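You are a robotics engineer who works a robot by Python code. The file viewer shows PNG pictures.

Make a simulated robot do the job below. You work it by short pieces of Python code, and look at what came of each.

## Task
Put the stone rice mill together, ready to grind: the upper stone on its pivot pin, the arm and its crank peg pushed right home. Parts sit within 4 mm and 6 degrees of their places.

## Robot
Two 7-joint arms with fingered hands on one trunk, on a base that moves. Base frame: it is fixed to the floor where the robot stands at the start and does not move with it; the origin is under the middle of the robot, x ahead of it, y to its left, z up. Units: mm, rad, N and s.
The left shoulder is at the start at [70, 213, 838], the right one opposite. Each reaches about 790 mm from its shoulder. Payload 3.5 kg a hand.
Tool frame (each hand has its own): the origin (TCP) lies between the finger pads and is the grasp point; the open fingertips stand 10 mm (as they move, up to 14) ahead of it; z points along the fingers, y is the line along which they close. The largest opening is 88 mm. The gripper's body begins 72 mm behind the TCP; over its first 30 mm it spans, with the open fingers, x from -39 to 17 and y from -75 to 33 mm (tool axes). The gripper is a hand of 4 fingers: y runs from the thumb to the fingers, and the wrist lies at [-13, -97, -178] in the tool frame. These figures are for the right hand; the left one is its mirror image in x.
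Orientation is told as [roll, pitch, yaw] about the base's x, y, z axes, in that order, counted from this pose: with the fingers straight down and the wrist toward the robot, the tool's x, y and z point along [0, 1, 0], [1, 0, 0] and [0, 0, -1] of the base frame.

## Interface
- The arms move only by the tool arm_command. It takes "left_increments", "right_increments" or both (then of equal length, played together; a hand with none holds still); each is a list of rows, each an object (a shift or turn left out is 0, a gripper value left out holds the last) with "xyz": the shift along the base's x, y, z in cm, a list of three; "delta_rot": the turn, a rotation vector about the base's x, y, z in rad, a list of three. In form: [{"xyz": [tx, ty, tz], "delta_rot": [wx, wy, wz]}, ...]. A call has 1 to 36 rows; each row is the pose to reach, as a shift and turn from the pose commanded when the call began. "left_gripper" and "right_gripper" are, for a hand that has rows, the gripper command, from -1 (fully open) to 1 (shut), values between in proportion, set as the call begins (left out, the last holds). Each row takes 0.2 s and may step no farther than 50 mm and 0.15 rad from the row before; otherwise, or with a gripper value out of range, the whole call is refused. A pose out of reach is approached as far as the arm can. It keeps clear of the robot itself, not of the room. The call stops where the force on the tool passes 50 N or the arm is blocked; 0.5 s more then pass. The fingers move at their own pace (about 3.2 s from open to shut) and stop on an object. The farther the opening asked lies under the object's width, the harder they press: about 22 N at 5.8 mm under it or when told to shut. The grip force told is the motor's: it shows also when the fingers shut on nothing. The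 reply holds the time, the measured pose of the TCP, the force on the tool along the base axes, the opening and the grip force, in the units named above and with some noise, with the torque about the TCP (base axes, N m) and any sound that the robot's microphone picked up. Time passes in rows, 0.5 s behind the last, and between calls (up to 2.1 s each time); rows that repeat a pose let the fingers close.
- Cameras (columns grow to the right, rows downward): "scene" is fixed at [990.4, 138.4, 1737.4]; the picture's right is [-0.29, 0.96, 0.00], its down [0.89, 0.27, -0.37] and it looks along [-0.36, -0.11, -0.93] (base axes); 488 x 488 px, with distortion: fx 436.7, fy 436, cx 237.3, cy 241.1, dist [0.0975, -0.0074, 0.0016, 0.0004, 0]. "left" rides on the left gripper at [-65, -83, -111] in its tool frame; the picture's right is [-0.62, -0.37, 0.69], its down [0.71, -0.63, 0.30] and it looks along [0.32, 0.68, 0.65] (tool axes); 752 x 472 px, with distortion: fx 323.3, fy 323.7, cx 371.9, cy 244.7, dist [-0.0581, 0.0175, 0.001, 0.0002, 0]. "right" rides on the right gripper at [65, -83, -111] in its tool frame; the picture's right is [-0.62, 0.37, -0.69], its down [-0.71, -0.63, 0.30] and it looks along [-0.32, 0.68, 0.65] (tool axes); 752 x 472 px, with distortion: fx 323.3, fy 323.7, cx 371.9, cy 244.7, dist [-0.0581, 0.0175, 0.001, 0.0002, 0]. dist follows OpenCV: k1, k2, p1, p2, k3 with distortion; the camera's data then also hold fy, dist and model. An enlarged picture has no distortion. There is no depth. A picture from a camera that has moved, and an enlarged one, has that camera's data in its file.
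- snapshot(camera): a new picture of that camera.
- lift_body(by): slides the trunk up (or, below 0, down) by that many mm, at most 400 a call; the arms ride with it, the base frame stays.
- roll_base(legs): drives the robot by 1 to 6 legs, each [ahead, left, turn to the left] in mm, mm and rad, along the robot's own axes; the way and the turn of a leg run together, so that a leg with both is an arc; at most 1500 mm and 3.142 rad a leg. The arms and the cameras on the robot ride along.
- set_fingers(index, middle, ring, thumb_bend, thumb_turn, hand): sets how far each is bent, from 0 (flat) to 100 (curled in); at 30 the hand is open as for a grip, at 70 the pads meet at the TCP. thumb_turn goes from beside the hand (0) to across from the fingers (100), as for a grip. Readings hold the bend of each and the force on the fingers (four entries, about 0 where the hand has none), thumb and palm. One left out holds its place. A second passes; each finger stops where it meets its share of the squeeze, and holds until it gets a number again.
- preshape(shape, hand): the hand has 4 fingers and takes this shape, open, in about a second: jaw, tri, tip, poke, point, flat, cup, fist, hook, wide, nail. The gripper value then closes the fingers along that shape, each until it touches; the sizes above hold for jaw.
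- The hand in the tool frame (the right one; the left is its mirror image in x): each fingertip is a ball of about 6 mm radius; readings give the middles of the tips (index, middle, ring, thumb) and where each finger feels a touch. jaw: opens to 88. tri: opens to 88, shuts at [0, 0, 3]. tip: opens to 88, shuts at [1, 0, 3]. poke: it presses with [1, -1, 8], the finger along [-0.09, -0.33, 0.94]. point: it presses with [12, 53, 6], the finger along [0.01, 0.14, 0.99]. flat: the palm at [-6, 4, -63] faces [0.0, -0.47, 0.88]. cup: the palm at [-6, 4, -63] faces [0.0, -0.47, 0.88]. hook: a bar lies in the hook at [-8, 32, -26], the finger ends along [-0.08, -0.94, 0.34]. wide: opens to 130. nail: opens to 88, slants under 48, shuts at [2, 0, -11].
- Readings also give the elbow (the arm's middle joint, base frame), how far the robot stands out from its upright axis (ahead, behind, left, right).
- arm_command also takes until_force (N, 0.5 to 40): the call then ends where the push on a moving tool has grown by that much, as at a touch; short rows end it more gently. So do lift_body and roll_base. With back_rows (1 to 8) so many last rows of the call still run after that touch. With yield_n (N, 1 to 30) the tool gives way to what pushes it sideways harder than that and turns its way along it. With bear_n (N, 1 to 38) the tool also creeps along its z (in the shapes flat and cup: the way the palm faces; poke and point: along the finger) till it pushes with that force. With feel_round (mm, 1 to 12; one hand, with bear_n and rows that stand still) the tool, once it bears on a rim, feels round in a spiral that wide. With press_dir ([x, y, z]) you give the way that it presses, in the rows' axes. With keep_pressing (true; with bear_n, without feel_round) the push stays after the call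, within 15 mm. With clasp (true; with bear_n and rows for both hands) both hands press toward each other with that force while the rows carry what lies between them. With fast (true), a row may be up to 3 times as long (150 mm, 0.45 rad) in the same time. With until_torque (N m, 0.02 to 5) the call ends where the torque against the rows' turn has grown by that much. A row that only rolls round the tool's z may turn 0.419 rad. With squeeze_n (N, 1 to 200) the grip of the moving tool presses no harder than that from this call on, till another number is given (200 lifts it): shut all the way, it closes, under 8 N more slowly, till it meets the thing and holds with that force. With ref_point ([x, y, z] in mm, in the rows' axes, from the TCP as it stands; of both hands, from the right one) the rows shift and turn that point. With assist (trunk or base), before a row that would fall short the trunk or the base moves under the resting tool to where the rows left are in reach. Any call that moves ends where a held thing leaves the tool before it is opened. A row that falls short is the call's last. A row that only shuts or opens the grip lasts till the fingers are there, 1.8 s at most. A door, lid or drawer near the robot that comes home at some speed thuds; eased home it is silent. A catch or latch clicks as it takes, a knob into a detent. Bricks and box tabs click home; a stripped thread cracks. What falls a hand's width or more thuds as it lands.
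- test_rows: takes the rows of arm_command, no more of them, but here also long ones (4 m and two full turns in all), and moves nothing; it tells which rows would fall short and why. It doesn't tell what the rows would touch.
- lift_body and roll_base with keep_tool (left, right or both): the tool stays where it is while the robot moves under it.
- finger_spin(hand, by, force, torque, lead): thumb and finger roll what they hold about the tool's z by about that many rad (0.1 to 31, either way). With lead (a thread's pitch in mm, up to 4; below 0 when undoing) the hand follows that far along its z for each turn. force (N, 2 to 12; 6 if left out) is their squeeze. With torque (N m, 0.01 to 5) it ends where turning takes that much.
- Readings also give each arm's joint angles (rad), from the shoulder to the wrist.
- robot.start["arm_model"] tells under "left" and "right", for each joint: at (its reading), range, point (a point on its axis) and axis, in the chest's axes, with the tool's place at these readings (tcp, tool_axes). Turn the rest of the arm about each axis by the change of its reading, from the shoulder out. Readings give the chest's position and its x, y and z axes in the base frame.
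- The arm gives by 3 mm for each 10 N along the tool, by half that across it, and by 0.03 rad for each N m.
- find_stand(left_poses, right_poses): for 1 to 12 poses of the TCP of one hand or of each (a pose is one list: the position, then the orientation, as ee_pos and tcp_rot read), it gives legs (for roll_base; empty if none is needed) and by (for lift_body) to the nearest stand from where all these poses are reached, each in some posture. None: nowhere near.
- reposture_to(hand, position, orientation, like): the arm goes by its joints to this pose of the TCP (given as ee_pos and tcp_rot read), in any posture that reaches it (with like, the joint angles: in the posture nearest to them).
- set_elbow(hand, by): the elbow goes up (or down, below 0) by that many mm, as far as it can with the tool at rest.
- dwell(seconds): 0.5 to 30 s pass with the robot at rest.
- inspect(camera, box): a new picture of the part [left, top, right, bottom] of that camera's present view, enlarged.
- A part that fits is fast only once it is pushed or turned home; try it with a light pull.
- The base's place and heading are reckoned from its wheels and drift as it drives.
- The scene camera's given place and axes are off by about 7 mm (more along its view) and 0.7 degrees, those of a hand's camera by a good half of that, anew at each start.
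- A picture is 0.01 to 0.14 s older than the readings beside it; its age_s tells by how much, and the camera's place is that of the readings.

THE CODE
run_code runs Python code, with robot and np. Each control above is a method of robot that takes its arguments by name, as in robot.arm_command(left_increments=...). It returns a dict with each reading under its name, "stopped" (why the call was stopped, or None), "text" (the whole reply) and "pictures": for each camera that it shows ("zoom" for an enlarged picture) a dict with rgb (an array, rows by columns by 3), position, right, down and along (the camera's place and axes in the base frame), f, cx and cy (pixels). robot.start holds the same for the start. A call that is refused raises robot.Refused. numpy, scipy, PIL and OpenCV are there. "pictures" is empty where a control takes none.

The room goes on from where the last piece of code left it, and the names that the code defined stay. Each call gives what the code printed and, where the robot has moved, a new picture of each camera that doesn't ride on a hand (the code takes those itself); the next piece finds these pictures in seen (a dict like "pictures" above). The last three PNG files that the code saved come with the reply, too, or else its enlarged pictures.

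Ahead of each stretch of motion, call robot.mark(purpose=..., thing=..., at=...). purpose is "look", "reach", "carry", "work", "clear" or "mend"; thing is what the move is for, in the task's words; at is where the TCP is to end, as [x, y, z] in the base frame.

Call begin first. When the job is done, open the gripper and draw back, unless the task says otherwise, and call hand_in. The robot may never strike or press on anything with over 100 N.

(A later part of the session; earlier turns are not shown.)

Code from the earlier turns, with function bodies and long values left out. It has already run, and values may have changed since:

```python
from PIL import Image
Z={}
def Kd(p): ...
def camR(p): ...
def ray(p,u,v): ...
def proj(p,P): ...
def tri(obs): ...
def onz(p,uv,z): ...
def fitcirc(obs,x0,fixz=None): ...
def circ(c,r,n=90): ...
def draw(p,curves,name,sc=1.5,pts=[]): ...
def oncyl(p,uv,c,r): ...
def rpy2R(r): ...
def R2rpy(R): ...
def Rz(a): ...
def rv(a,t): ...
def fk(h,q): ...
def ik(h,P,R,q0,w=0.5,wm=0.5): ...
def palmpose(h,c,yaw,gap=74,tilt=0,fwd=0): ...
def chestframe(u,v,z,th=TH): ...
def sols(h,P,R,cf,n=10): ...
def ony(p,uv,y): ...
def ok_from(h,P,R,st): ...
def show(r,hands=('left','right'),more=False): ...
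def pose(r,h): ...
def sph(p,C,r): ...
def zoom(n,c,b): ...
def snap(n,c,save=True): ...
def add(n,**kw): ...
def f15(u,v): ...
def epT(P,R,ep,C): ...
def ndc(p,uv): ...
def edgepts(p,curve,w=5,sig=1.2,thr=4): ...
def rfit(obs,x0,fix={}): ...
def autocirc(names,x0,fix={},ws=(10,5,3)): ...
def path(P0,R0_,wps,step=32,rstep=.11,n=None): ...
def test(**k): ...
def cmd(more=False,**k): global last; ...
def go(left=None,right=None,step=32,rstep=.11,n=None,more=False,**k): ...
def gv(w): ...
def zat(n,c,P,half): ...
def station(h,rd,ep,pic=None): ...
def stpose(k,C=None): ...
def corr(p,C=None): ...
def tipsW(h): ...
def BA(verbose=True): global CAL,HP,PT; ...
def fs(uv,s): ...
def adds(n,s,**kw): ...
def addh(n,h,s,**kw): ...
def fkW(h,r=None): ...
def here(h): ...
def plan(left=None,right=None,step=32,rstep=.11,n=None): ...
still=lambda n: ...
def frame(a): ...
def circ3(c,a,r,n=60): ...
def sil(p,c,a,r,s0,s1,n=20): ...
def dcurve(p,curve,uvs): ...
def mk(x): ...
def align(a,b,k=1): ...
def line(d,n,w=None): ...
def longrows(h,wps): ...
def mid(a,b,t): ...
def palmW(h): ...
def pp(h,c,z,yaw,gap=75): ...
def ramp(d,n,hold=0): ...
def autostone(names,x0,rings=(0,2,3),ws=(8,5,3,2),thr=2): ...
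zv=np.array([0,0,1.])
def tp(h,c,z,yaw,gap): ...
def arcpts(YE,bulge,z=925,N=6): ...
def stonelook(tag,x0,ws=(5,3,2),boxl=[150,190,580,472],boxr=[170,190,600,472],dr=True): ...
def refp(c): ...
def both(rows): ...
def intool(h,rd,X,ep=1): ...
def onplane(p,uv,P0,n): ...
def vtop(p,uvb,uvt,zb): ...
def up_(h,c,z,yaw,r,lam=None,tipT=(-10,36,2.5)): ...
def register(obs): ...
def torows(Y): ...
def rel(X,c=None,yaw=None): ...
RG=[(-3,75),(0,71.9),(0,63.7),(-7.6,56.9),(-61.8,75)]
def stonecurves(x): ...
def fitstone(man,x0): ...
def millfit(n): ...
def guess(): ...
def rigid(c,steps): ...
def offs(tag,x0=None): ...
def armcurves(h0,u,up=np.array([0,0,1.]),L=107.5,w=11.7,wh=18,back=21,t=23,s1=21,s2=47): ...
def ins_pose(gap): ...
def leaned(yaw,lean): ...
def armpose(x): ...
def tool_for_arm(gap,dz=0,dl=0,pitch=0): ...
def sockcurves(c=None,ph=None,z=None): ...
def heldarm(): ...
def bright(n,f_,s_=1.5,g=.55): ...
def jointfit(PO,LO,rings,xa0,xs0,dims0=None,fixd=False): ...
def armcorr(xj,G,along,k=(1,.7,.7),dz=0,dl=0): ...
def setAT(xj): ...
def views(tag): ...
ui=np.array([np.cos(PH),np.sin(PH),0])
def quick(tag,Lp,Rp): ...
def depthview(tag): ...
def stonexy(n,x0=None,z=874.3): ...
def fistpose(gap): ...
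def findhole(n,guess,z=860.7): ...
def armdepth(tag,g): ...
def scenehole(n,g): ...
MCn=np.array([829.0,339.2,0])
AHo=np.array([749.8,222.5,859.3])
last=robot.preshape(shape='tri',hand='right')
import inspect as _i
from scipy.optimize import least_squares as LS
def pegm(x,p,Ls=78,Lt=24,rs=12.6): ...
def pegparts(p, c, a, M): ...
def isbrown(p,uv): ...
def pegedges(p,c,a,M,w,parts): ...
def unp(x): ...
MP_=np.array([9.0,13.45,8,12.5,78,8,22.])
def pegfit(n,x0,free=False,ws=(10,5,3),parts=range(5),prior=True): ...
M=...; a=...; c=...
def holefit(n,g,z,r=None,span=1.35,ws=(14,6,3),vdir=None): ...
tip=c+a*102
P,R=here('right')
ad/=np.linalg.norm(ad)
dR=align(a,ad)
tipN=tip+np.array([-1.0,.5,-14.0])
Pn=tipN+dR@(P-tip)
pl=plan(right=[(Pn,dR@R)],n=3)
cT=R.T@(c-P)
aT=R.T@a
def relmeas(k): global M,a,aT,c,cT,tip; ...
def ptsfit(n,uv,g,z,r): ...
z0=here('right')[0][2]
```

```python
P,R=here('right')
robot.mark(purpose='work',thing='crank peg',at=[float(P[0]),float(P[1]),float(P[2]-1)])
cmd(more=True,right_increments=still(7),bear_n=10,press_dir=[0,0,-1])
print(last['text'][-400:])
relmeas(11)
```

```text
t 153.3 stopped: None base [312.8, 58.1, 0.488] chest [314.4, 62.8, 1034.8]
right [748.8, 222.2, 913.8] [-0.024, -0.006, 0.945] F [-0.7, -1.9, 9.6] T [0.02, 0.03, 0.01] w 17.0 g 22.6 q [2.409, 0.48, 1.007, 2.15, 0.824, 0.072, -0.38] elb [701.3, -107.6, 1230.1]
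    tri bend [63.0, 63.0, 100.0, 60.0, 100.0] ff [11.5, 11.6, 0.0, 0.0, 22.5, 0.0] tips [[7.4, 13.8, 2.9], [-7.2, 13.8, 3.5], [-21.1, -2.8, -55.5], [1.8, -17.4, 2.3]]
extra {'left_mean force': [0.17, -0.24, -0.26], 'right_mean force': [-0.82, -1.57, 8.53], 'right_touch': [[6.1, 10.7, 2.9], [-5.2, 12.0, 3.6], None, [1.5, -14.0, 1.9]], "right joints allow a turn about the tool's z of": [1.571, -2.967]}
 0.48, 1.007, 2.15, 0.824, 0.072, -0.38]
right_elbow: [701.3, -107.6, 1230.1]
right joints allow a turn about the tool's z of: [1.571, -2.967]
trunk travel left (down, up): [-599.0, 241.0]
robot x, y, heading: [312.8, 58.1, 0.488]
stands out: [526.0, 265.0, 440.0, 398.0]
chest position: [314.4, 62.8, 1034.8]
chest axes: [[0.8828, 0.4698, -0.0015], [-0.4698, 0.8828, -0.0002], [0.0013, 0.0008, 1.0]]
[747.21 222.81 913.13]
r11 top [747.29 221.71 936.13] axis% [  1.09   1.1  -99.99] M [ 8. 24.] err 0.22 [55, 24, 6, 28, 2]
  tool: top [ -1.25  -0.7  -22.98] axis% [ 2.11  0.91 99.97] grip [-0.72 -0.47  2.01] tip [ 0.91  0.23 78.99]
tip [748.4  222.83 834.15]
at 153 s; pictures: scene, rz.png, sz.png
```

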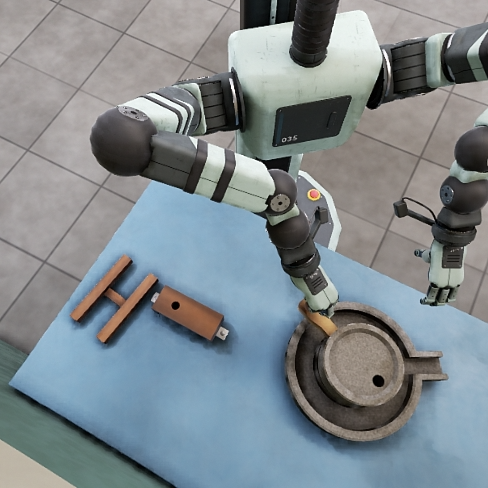

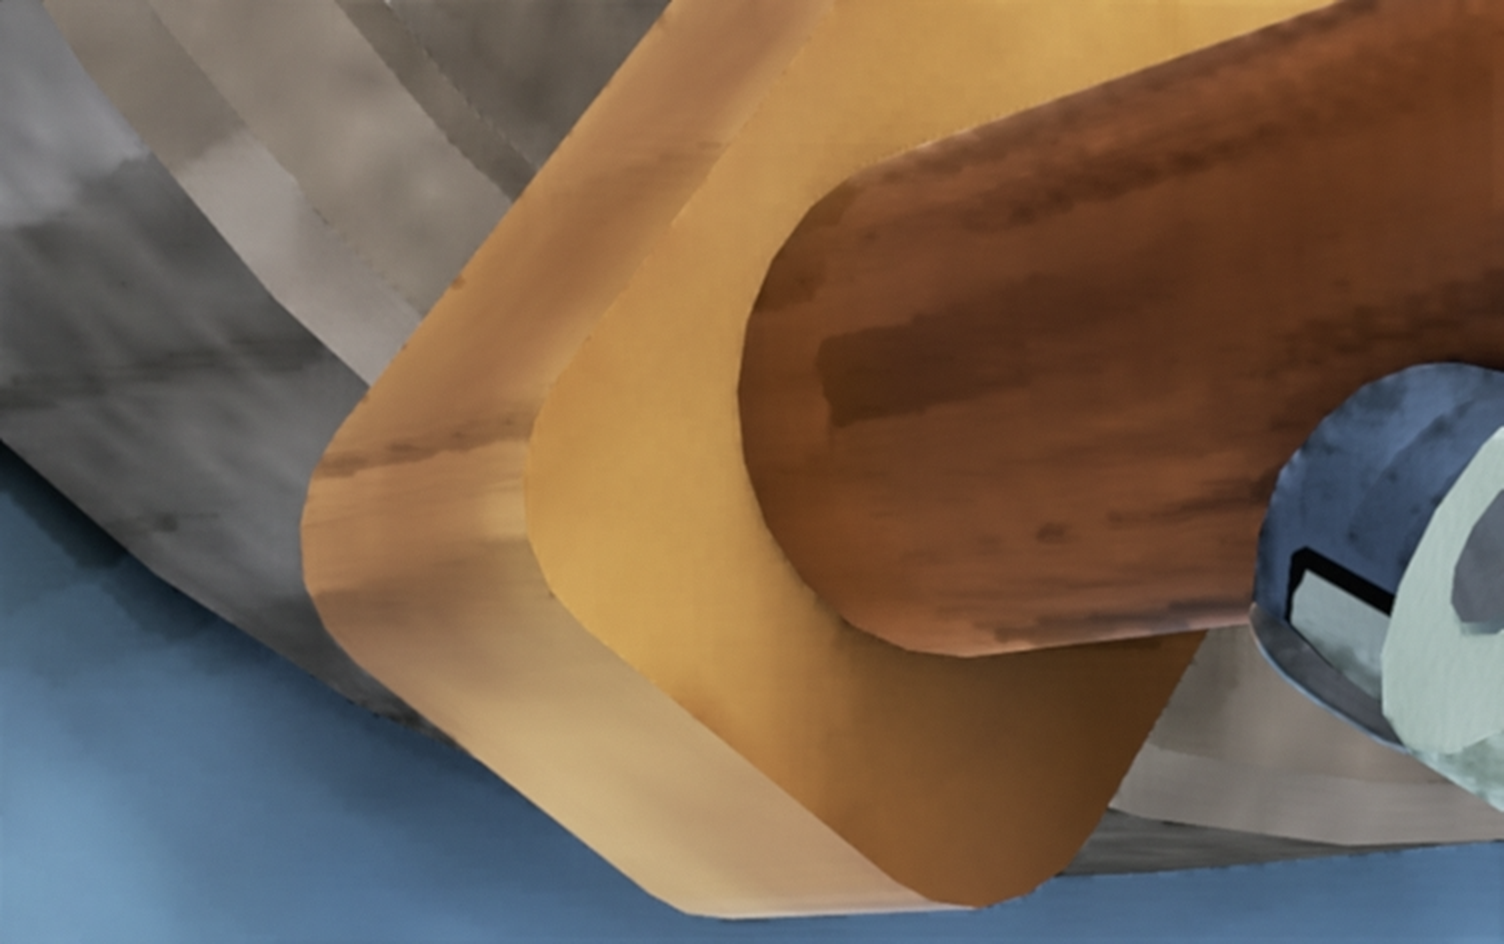

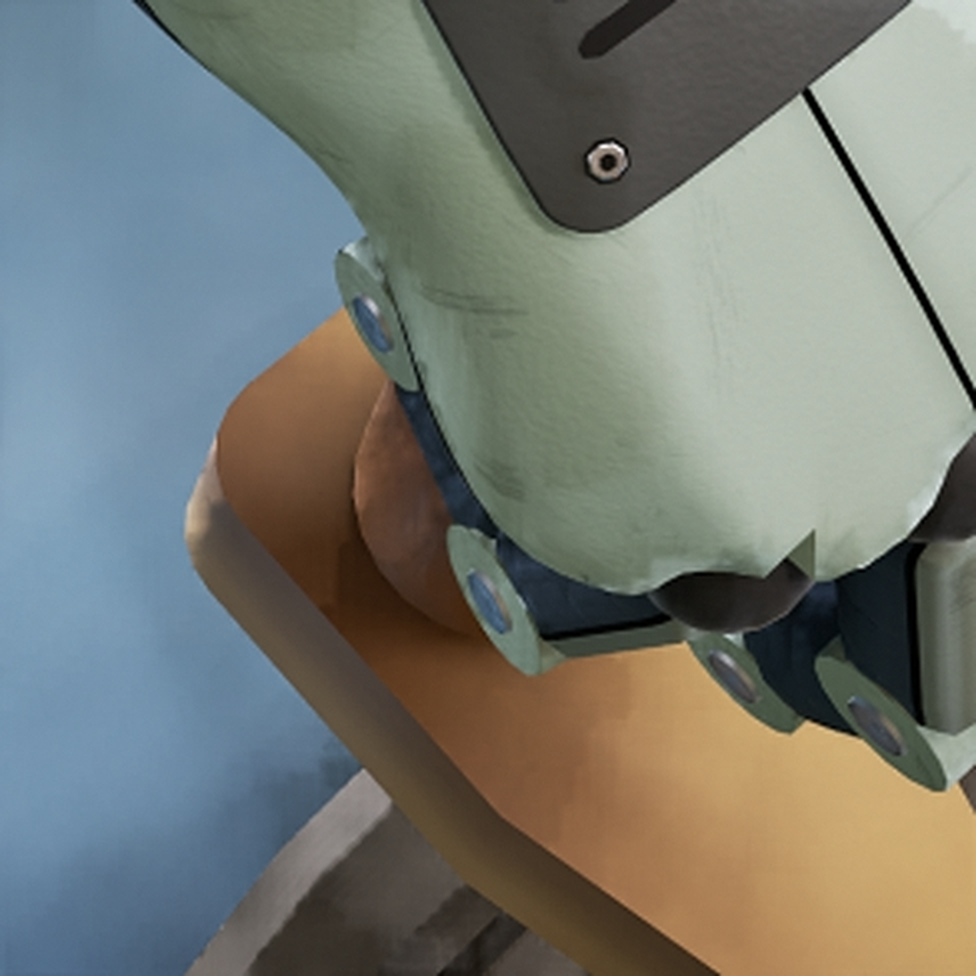

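```python
print(RG)
z=zat('s12','scene',MCn-ui*60+zv*860,60)
sx=stonexy('s12');print('stone',sx,'basin',millfit('s12'))
sh=ptsfit('sz11',[(355,480),(358,520),(375,565),(405,602),(435,622),(465,632)],AHo,859.3,12.5);print('shoulder',sh,np.linalg.norm(sh[0]-sx))
draw(corr('s12'),armcurves(AHo,ui,w=12,t=24),'s12.png',2)
# which stored pictures look into the socket?
for k,p in Z.items():
    if p['cam']!='scene' and k!='_': print(k,p['cam'][0],p['rd']['time_s'] if p.get('rd') else None,end=' | ')
z=zoom('l12','left',[440,0,752,196]);Image.fromarray(z['rgb']).resize((1504,944),Image.LANCZOS).save('l12.png')
```

```text
[(-3, 75), (0, 71.9), (0, 63.7), (-7.6, 56.9), (-61.8, 75)]
stone [828.97 339.19] basin [828.33 337.67]
shoulder (array([749.31, 223.02]), np.float64(1.27)) 140.86142679228337
r_stone r 0.0 | r_pegs r 0.0 | l_pegs l 0.0 | l_base l 0.0 | r_sock r 0.0 | l_under l 0.0 | l1_pegs l 4.7 | l1_base l 4.7 | r1_pegs r 4.7 | r1_stone r 4.7 | l1_tips l 4.7 | r1_tips r 4.7 | right0 r 0.0 | left2 l 8.9 | l2_pin l 8.9 | left2b l 8.9 | l2_hold l 8.9 | l3 l 12.2 | left4 l 17.1 | l4 l 17.1 | l4w l 17.1 | l5 l 18.8 | l6 l 143.9 | l6w l 21.3 | l7 l 23.1 | left8 l 30.2 | right8 r 30.2 | l8 l 30.2 | r8 r 147.4 | l8h l 30.2 | left9 l 32.2 | right9 r 32.2 | left10 l 34.3 | right10 r 34.3 | left11 l 38.4 | right11 r 38.4 | left12 l 40.1 | right12 r 40.1 | left13 l 42.4 | right13 r 42.4 | l13z l 42.4 | r13z r 42.4 | l14 l 46.0 | r14 r 46.0 | l15 l 48.3 | r15 r 48.3 | l16 l 50.8 | r16 r 50.8 | l17 l 53.6 | r17 r 53.6 | l18 l 53.6 | r18 r 53.6 | left19 l 56.6 | right19 r 56.6 | left20 l 60.8 | right20 r 60.8 | left21 l 67.6 | right21 r 67.6 | l21 l 67.6 | r21 r 67.6 | r21f r 67.6 | l21f l 67.6 | l22 l 69.4 | r22 r 69.4 | l23 l 71.2 | r23 r 71.2 | l24 l 77.1 | r24 r 77.1 | left25 l 81.9 |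 right25 r 81.9 | l25 l 81.9 | r25 r 81.9 | r25b r 81.9 | l26 l 83.9 | r26 r 83.9 | l27 l 85.7 | r27 r 85.7 | l28 l 92.1 | r28 r 92.1 | left30 l 98.2 | r30 r 98.2 | r31 r 104.3 | r31b r 104.3 | r32 r 110.0 | l32 l 110.0 | l32s l 110.0 | r32s r 110.0 | l32w l 110.0 | left32 l 110.0 | l33s l 111.5 | r33s r 111.5 | l33w l 111.5 | r33 r 111.5 | left33 l 111.5 | l33 l 111.5 | l34s l 112.0 | r34s r 112.0 | l34w l 112.0 | r34 r 112.0 | left34 l 112.0 | l34 l 112.0 | l35s l 112.9 | r35s r 112.9 | l35w l 112.9 | r35 r 112.9 | left35 l 112.9 | l35 l 112.9 | l36s l 115.6 | r36s r 115.6 | l36w l 115.6 | r36 r 115.6 | left36 l 115.6 | l36 l 115.6 | l37 l 118.6 | r37 r 118.6 | r37w r 118.6 | r38 r 119.9 | l38 l 119.9 | l39 l 128.8 | right39 r 128.8 | l39b l 128.8 | l40 l 131.3 | right40 r 131.3 | r42 r 136.7 | r0 r 136.7 | r1 r 138.9 | r2 r 138.9 | r3 r 138.9 | r4 r 140.4 | r5 r 141.9 | r6 r 143.9 | r7 r 147.4 | r9 r 148.4 | rz9 r 148.4 | r10 r 151.7 | rz10 r 151.7 | r11 r 153.3 | rz11 r 153.3 |
at 153 s; pictures: s12.png, l12.png
```

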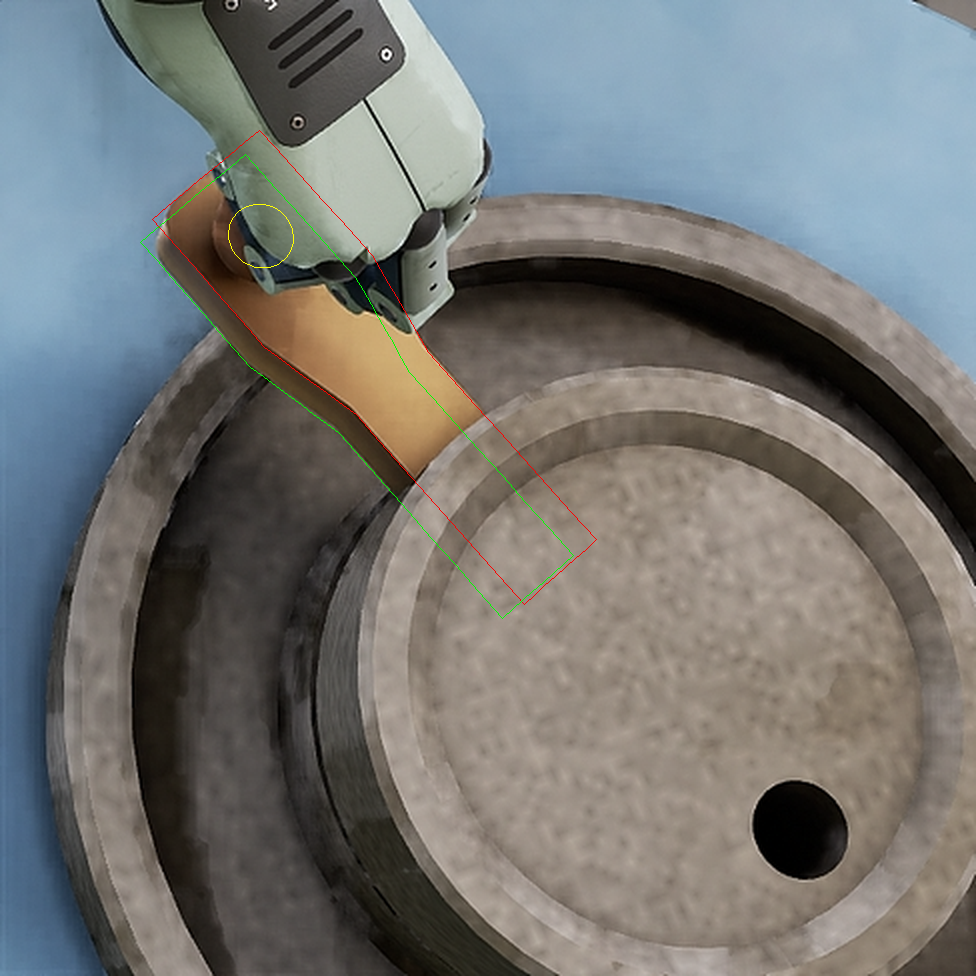

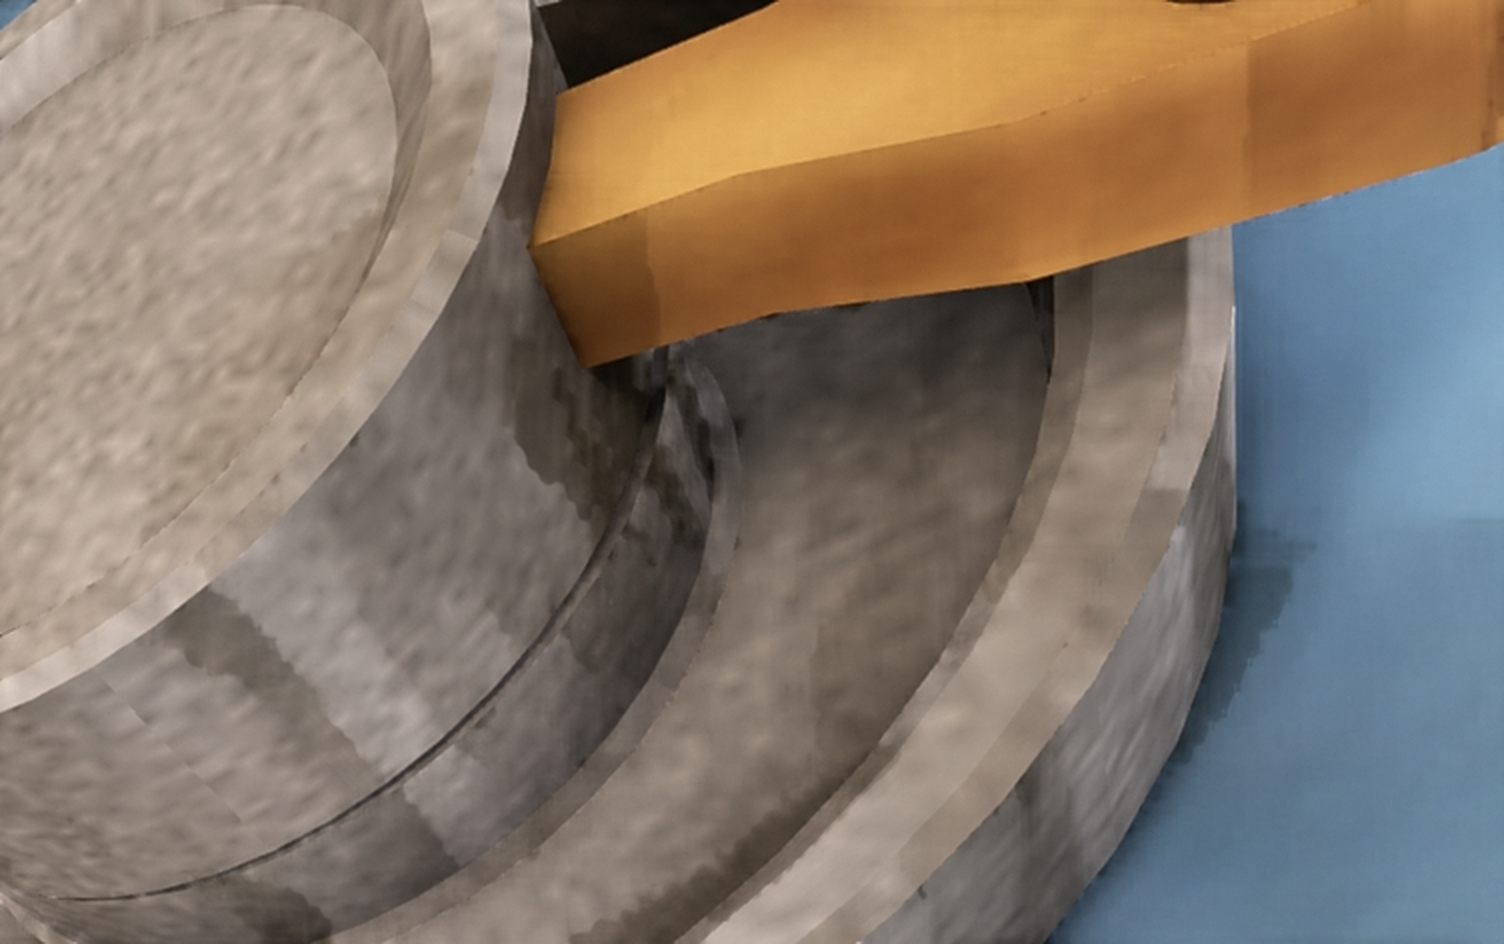

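```python
P,R=here('right')
PE=np.array([775,120,1020.]);RE=rpy2R([0,0,.9])
robot.mark(purpose='clear',thing='crank peg',at=[float(v) for v in PE])
wps=[(P+zv*35,R),(P+np.array([2,-12,70]),R),(PE,RE)]
t=robot.test_rows(**plan(right=wps,step=24))['text'];print(t)
if t.startswith('every row'):
    cmd(more=True,right_increments=still(1),right_gripper=gv(44))
    if last['right_gripper_width']>36:
        go(right=wps,step=24,right_gripper=-1,more=True)
        z=zat('s13','scene',MCn-ui*70+zv*870,60);Image.fromarray(z['rgb']).resize((976,976),Image.LANCZOS).save('s13.png')
        z=zat('r13','right',AHo+ui*60,110);Image.fromarray(z['rgb']).resize((1504,944),Image.LANCZOS).save('r13.png')
```

```text
every row is in reach
right fingertips at the last pose, as now bent (base frame): [[781.0, 135.0, 1011.0], [792.0, 126.0, 1011.0], [792.0, 104.0, 1070.0], [766.0, 107.0, 1013.0]]
t 156.5 stopped: None base [312.8, 58.1, 0.488] chest [317.2, 63.1, 1036.2]
right [749.8, 224.7, 912.7] [-0.023, -0.007, 0.946] F [0.6, -0.6, 0.6] T [-0.01, -0.01, -0.03] w 44.2 g 0.0 q [2.412, 0.475, 1.009, 2.149, 0.824, 0.07, -0.375] elb [703.5, -100.2, 1231.8]
    tri bend [50.0, 50.0, 95.0, 50.0, 100.0] ff [0.1, 0.0, 0.0, 0.0, 0.0, 0.0] tips [[6.8, 27.1, 3.2], [-6.5, 28.9, 3.2], [-21.3, -6.0, -46.4], [-0.4, -29.0, 1.8]]
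extra {'left_mean force': [0.06, 0.05, -0.06], 'right_mean force': [-0.01, -0.22, 0.01], "right joints allow a turn about the tool's z of": [1.571, -2.967]}
t 158.9 stopped: None base [312.8, 58.1, 0.488] chest [315.2, 62.4, 1035.2]
right [779.6, 117.7, 1014.5] [-0.005, 0.005, 0.897] F [0.5, 0.2, 0.2] T [0.01, 0.02, 0.02] w 82.1 g 0.1 q [2.742, 0.824, 0.979, 2.147, 1.004, -0.298, -0.599] elb [657.1, -226.1, 1228.1]
    tri bend [31.0, 30.0, 95.0, 34.0, 97.0] ff [0.0, 0.0, 0.0, 0.0, 0.0, 0.0] tips [[6.9, 49.4, 3.8], [-7.2, 49.9, 4.1], [-21.3, -6.0, -46.4], [-0.2, -50.1, 0.6]]
extra {"right joints allow a turn about the tool's z of": [2.094, -3.491]}
at 159 s; pictures: scene, s13.png, r13.png
```

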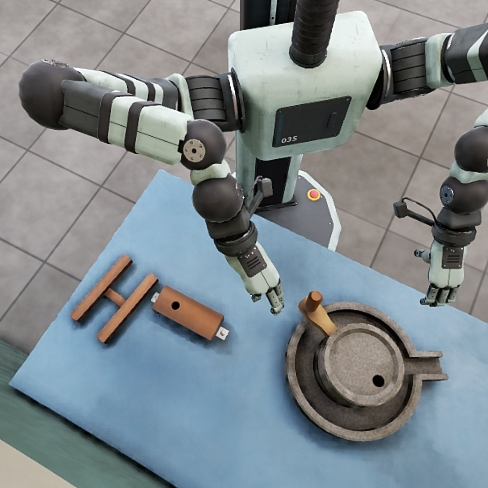

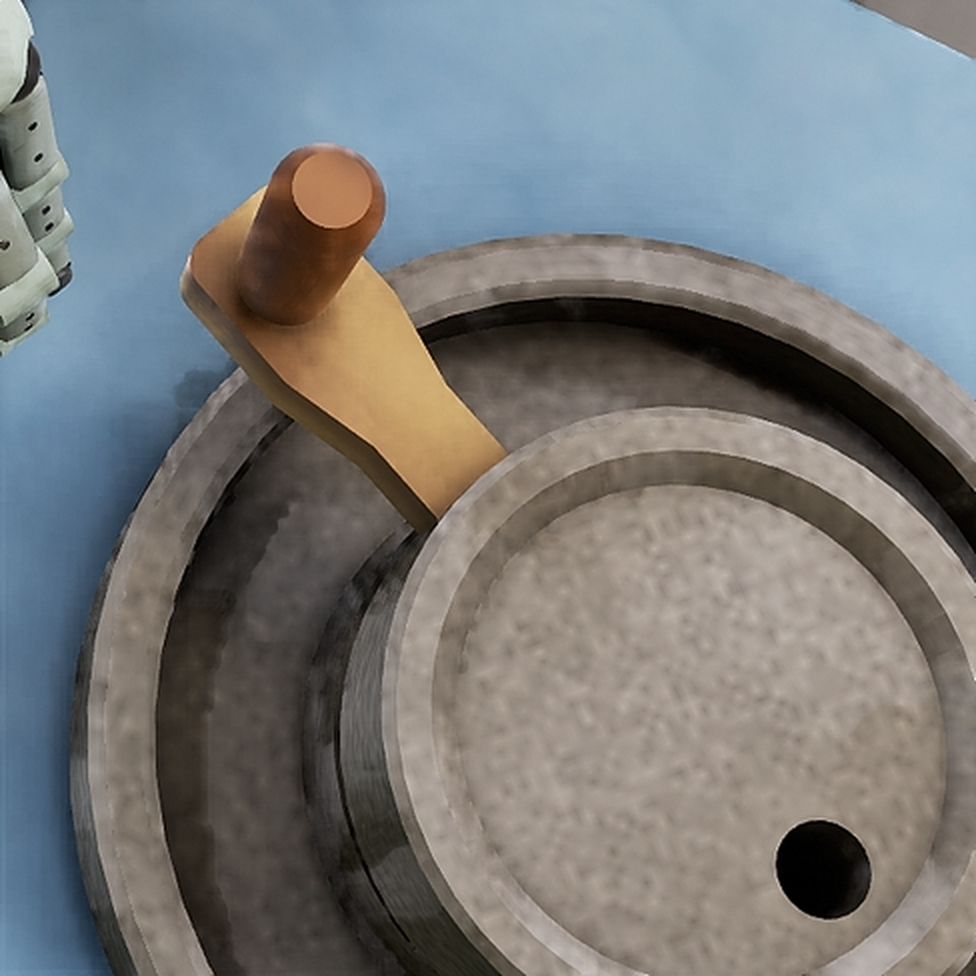

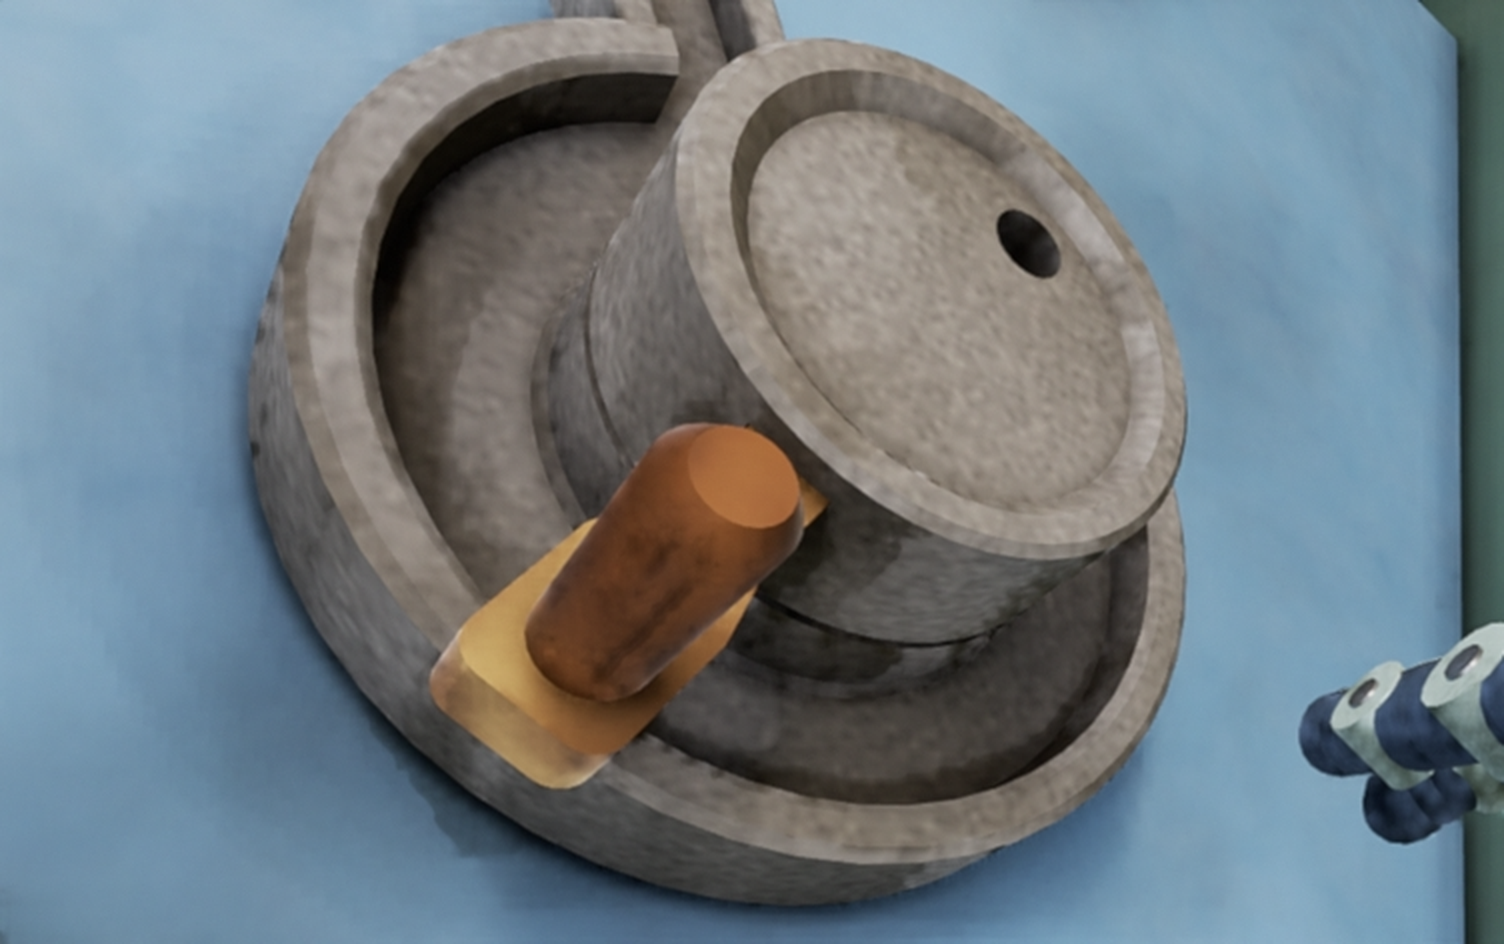

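```python
sx=stonexy('s13');bs=millfit('s13');print('stone',sx,'basin',bs,'offset',np.linalg.norm(sx-bs))
zat('s14','scene',AHo+zv*35,22);zat('r14','right',AHo+zv*35,55)
ps=[corr('s14'),corr('r14')]
for p_,n in zip(ps,('s14','r14')):
    x=np.array([AHo[0]-.7,AHo[1]-.7,937.3,.008,.008])
    if n=='r14':
        g=onz(corr('r13'),[744/2,477/2],937.3);x[:2]=g[:2]
    for w in(12,6,3):
        E=pegedges(p_,x[:3],np.array([x[3],x[4],-1.]),MP_,w,range(4))
        def res(y):
            cv=pegparts(p_,np.array([y[0],y[1],937.3]),np.array([y[3],y[4],-1.]),MP_);o=[]
            for k in range(4): o+=dcurve(p_,cv[k],E[k])
            return np.array(o)
        s=LS(res,x,loss='cauchy',f_scale=.5);x=s.x
    shd=x[:2]+x[3:5]*78
    print(n,'top',x[:2],'shoulder',shd,'tilt deg',np.degrees(np.hypot(*x[3:5])).round(2),'radius',np.linalg.norm(shd-sx).round(2),'vs hole',shd-AHo[:2],np.median(abs(s.fun)).round(2))
    draw(p_,pegparts(p_,np.array([x[0],x[1],937.3]),np.array([x[3],x[4],-1.]),MP_)[:4]+armcurves(np.r_[shd,859.3],ui,w=12,t=24)[:1],n+'.png',2)
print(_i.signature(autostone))
z=zoom('s15','scene',[0,150,488,488]);Image.fromarray(z['rgb']).resize((976,976),Image.LANCZOS).save('s15.png')
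```

```text
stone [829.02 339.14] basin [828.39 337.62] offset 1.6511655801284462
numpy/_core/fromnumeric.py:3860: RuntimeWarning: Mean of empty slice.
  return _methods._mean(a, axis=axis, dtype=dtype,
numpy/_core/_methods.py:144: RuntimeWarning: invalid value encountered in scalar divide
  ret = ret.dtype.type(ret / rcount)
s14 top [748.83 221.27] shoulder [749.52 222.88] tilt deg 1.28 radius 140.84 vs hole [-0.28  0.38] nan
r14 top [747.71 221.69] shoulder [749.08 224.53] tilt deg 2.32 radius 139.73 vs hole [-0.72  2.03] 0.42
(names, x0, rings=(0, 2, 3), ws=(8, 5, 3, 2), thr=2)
at 159 s; pictures: s14.png, r14.png, s15.png
```

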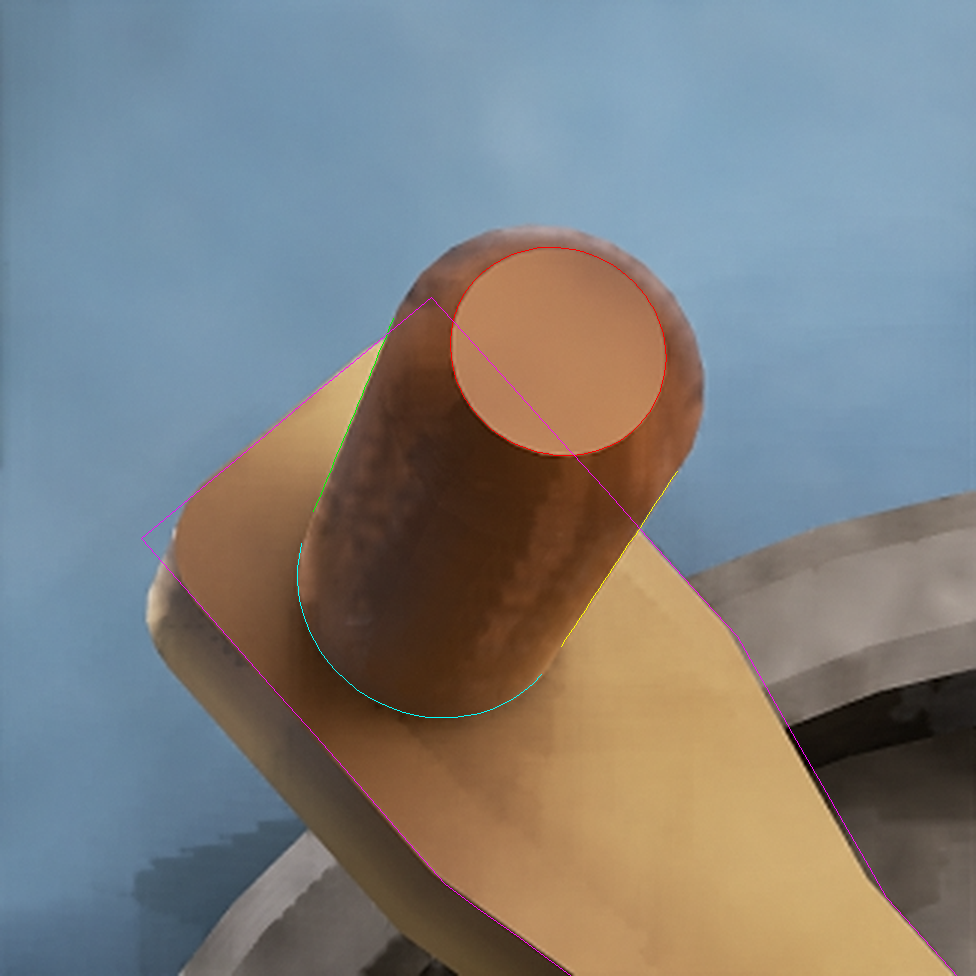

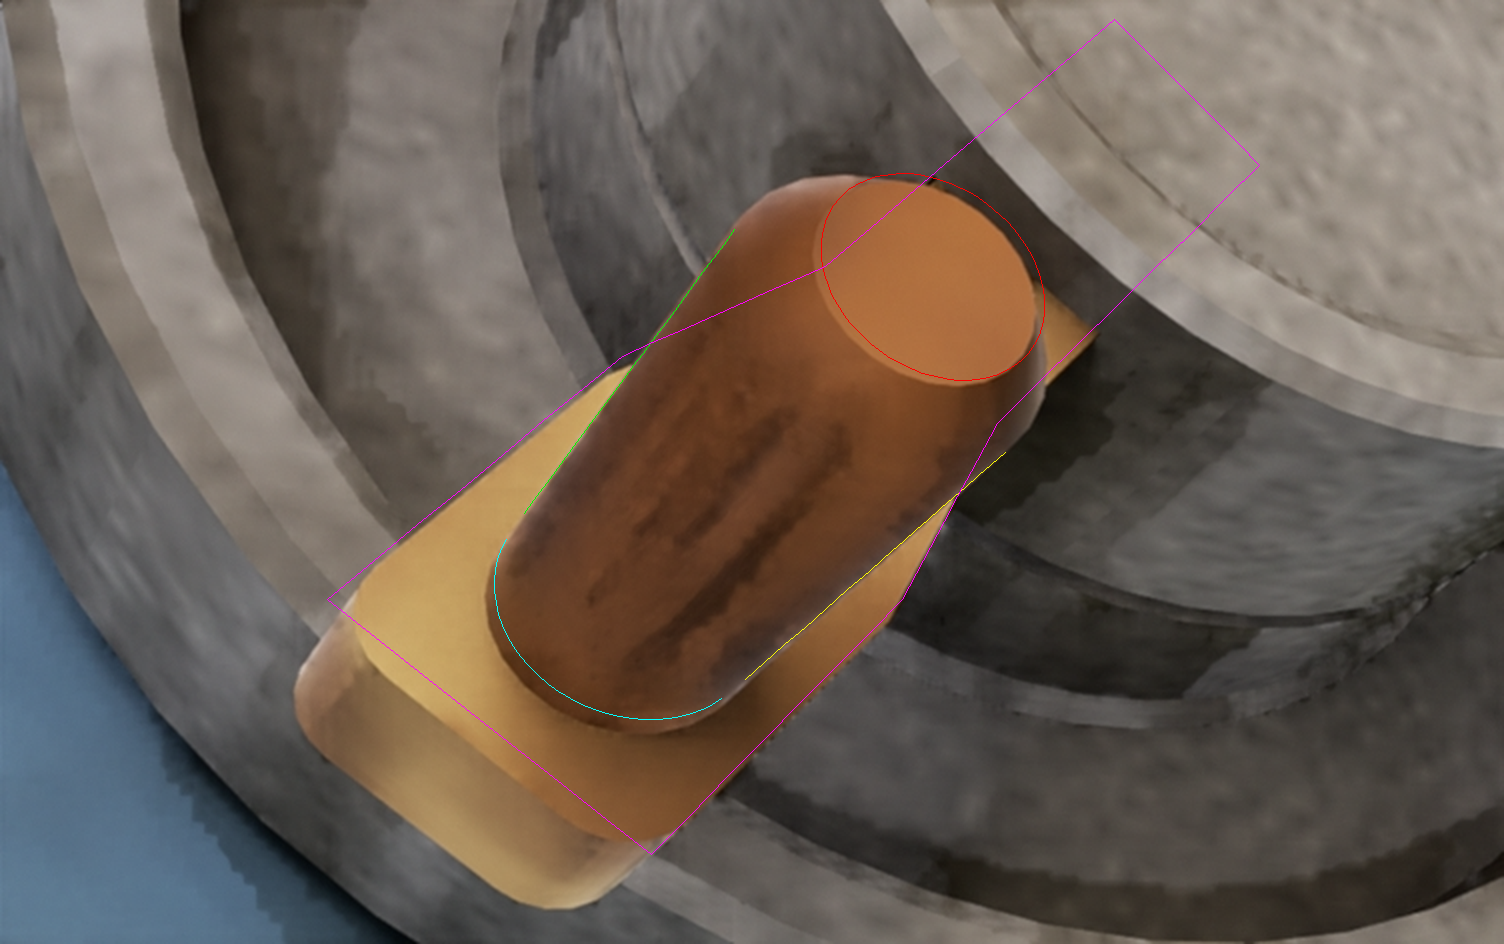

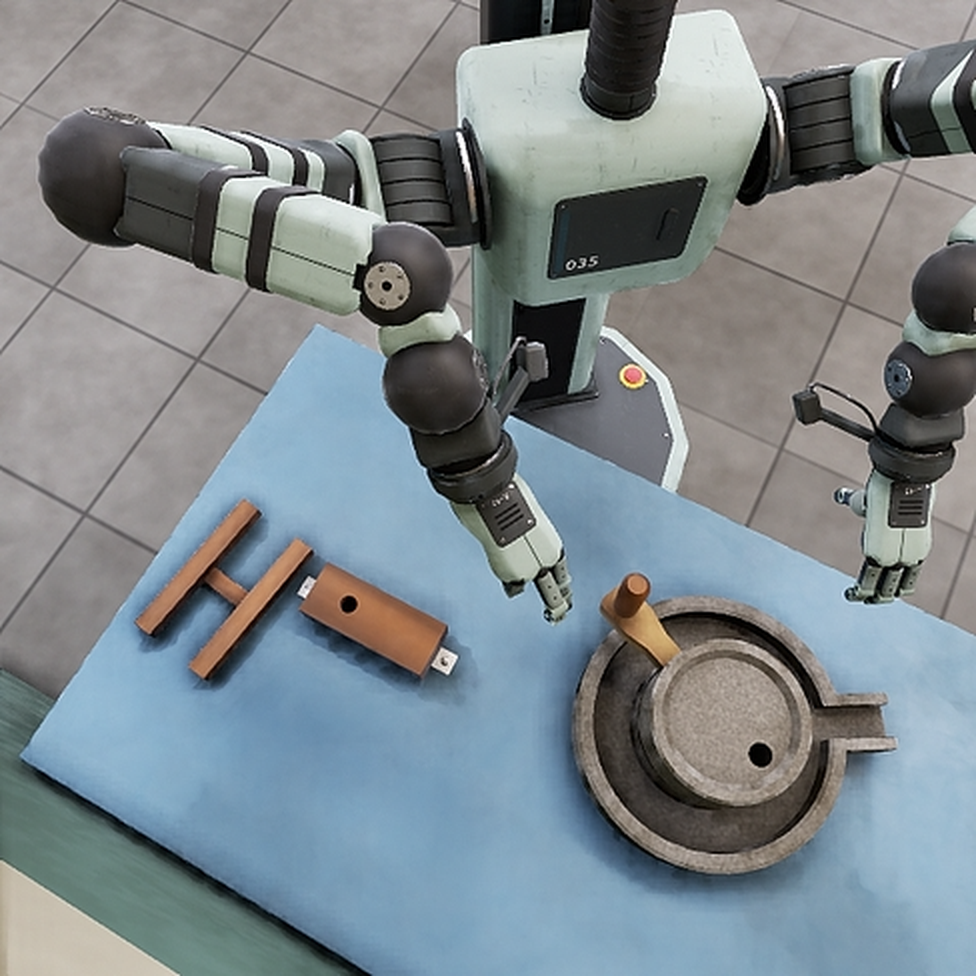

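Request:
hand_in()

```text
Handed in.
```

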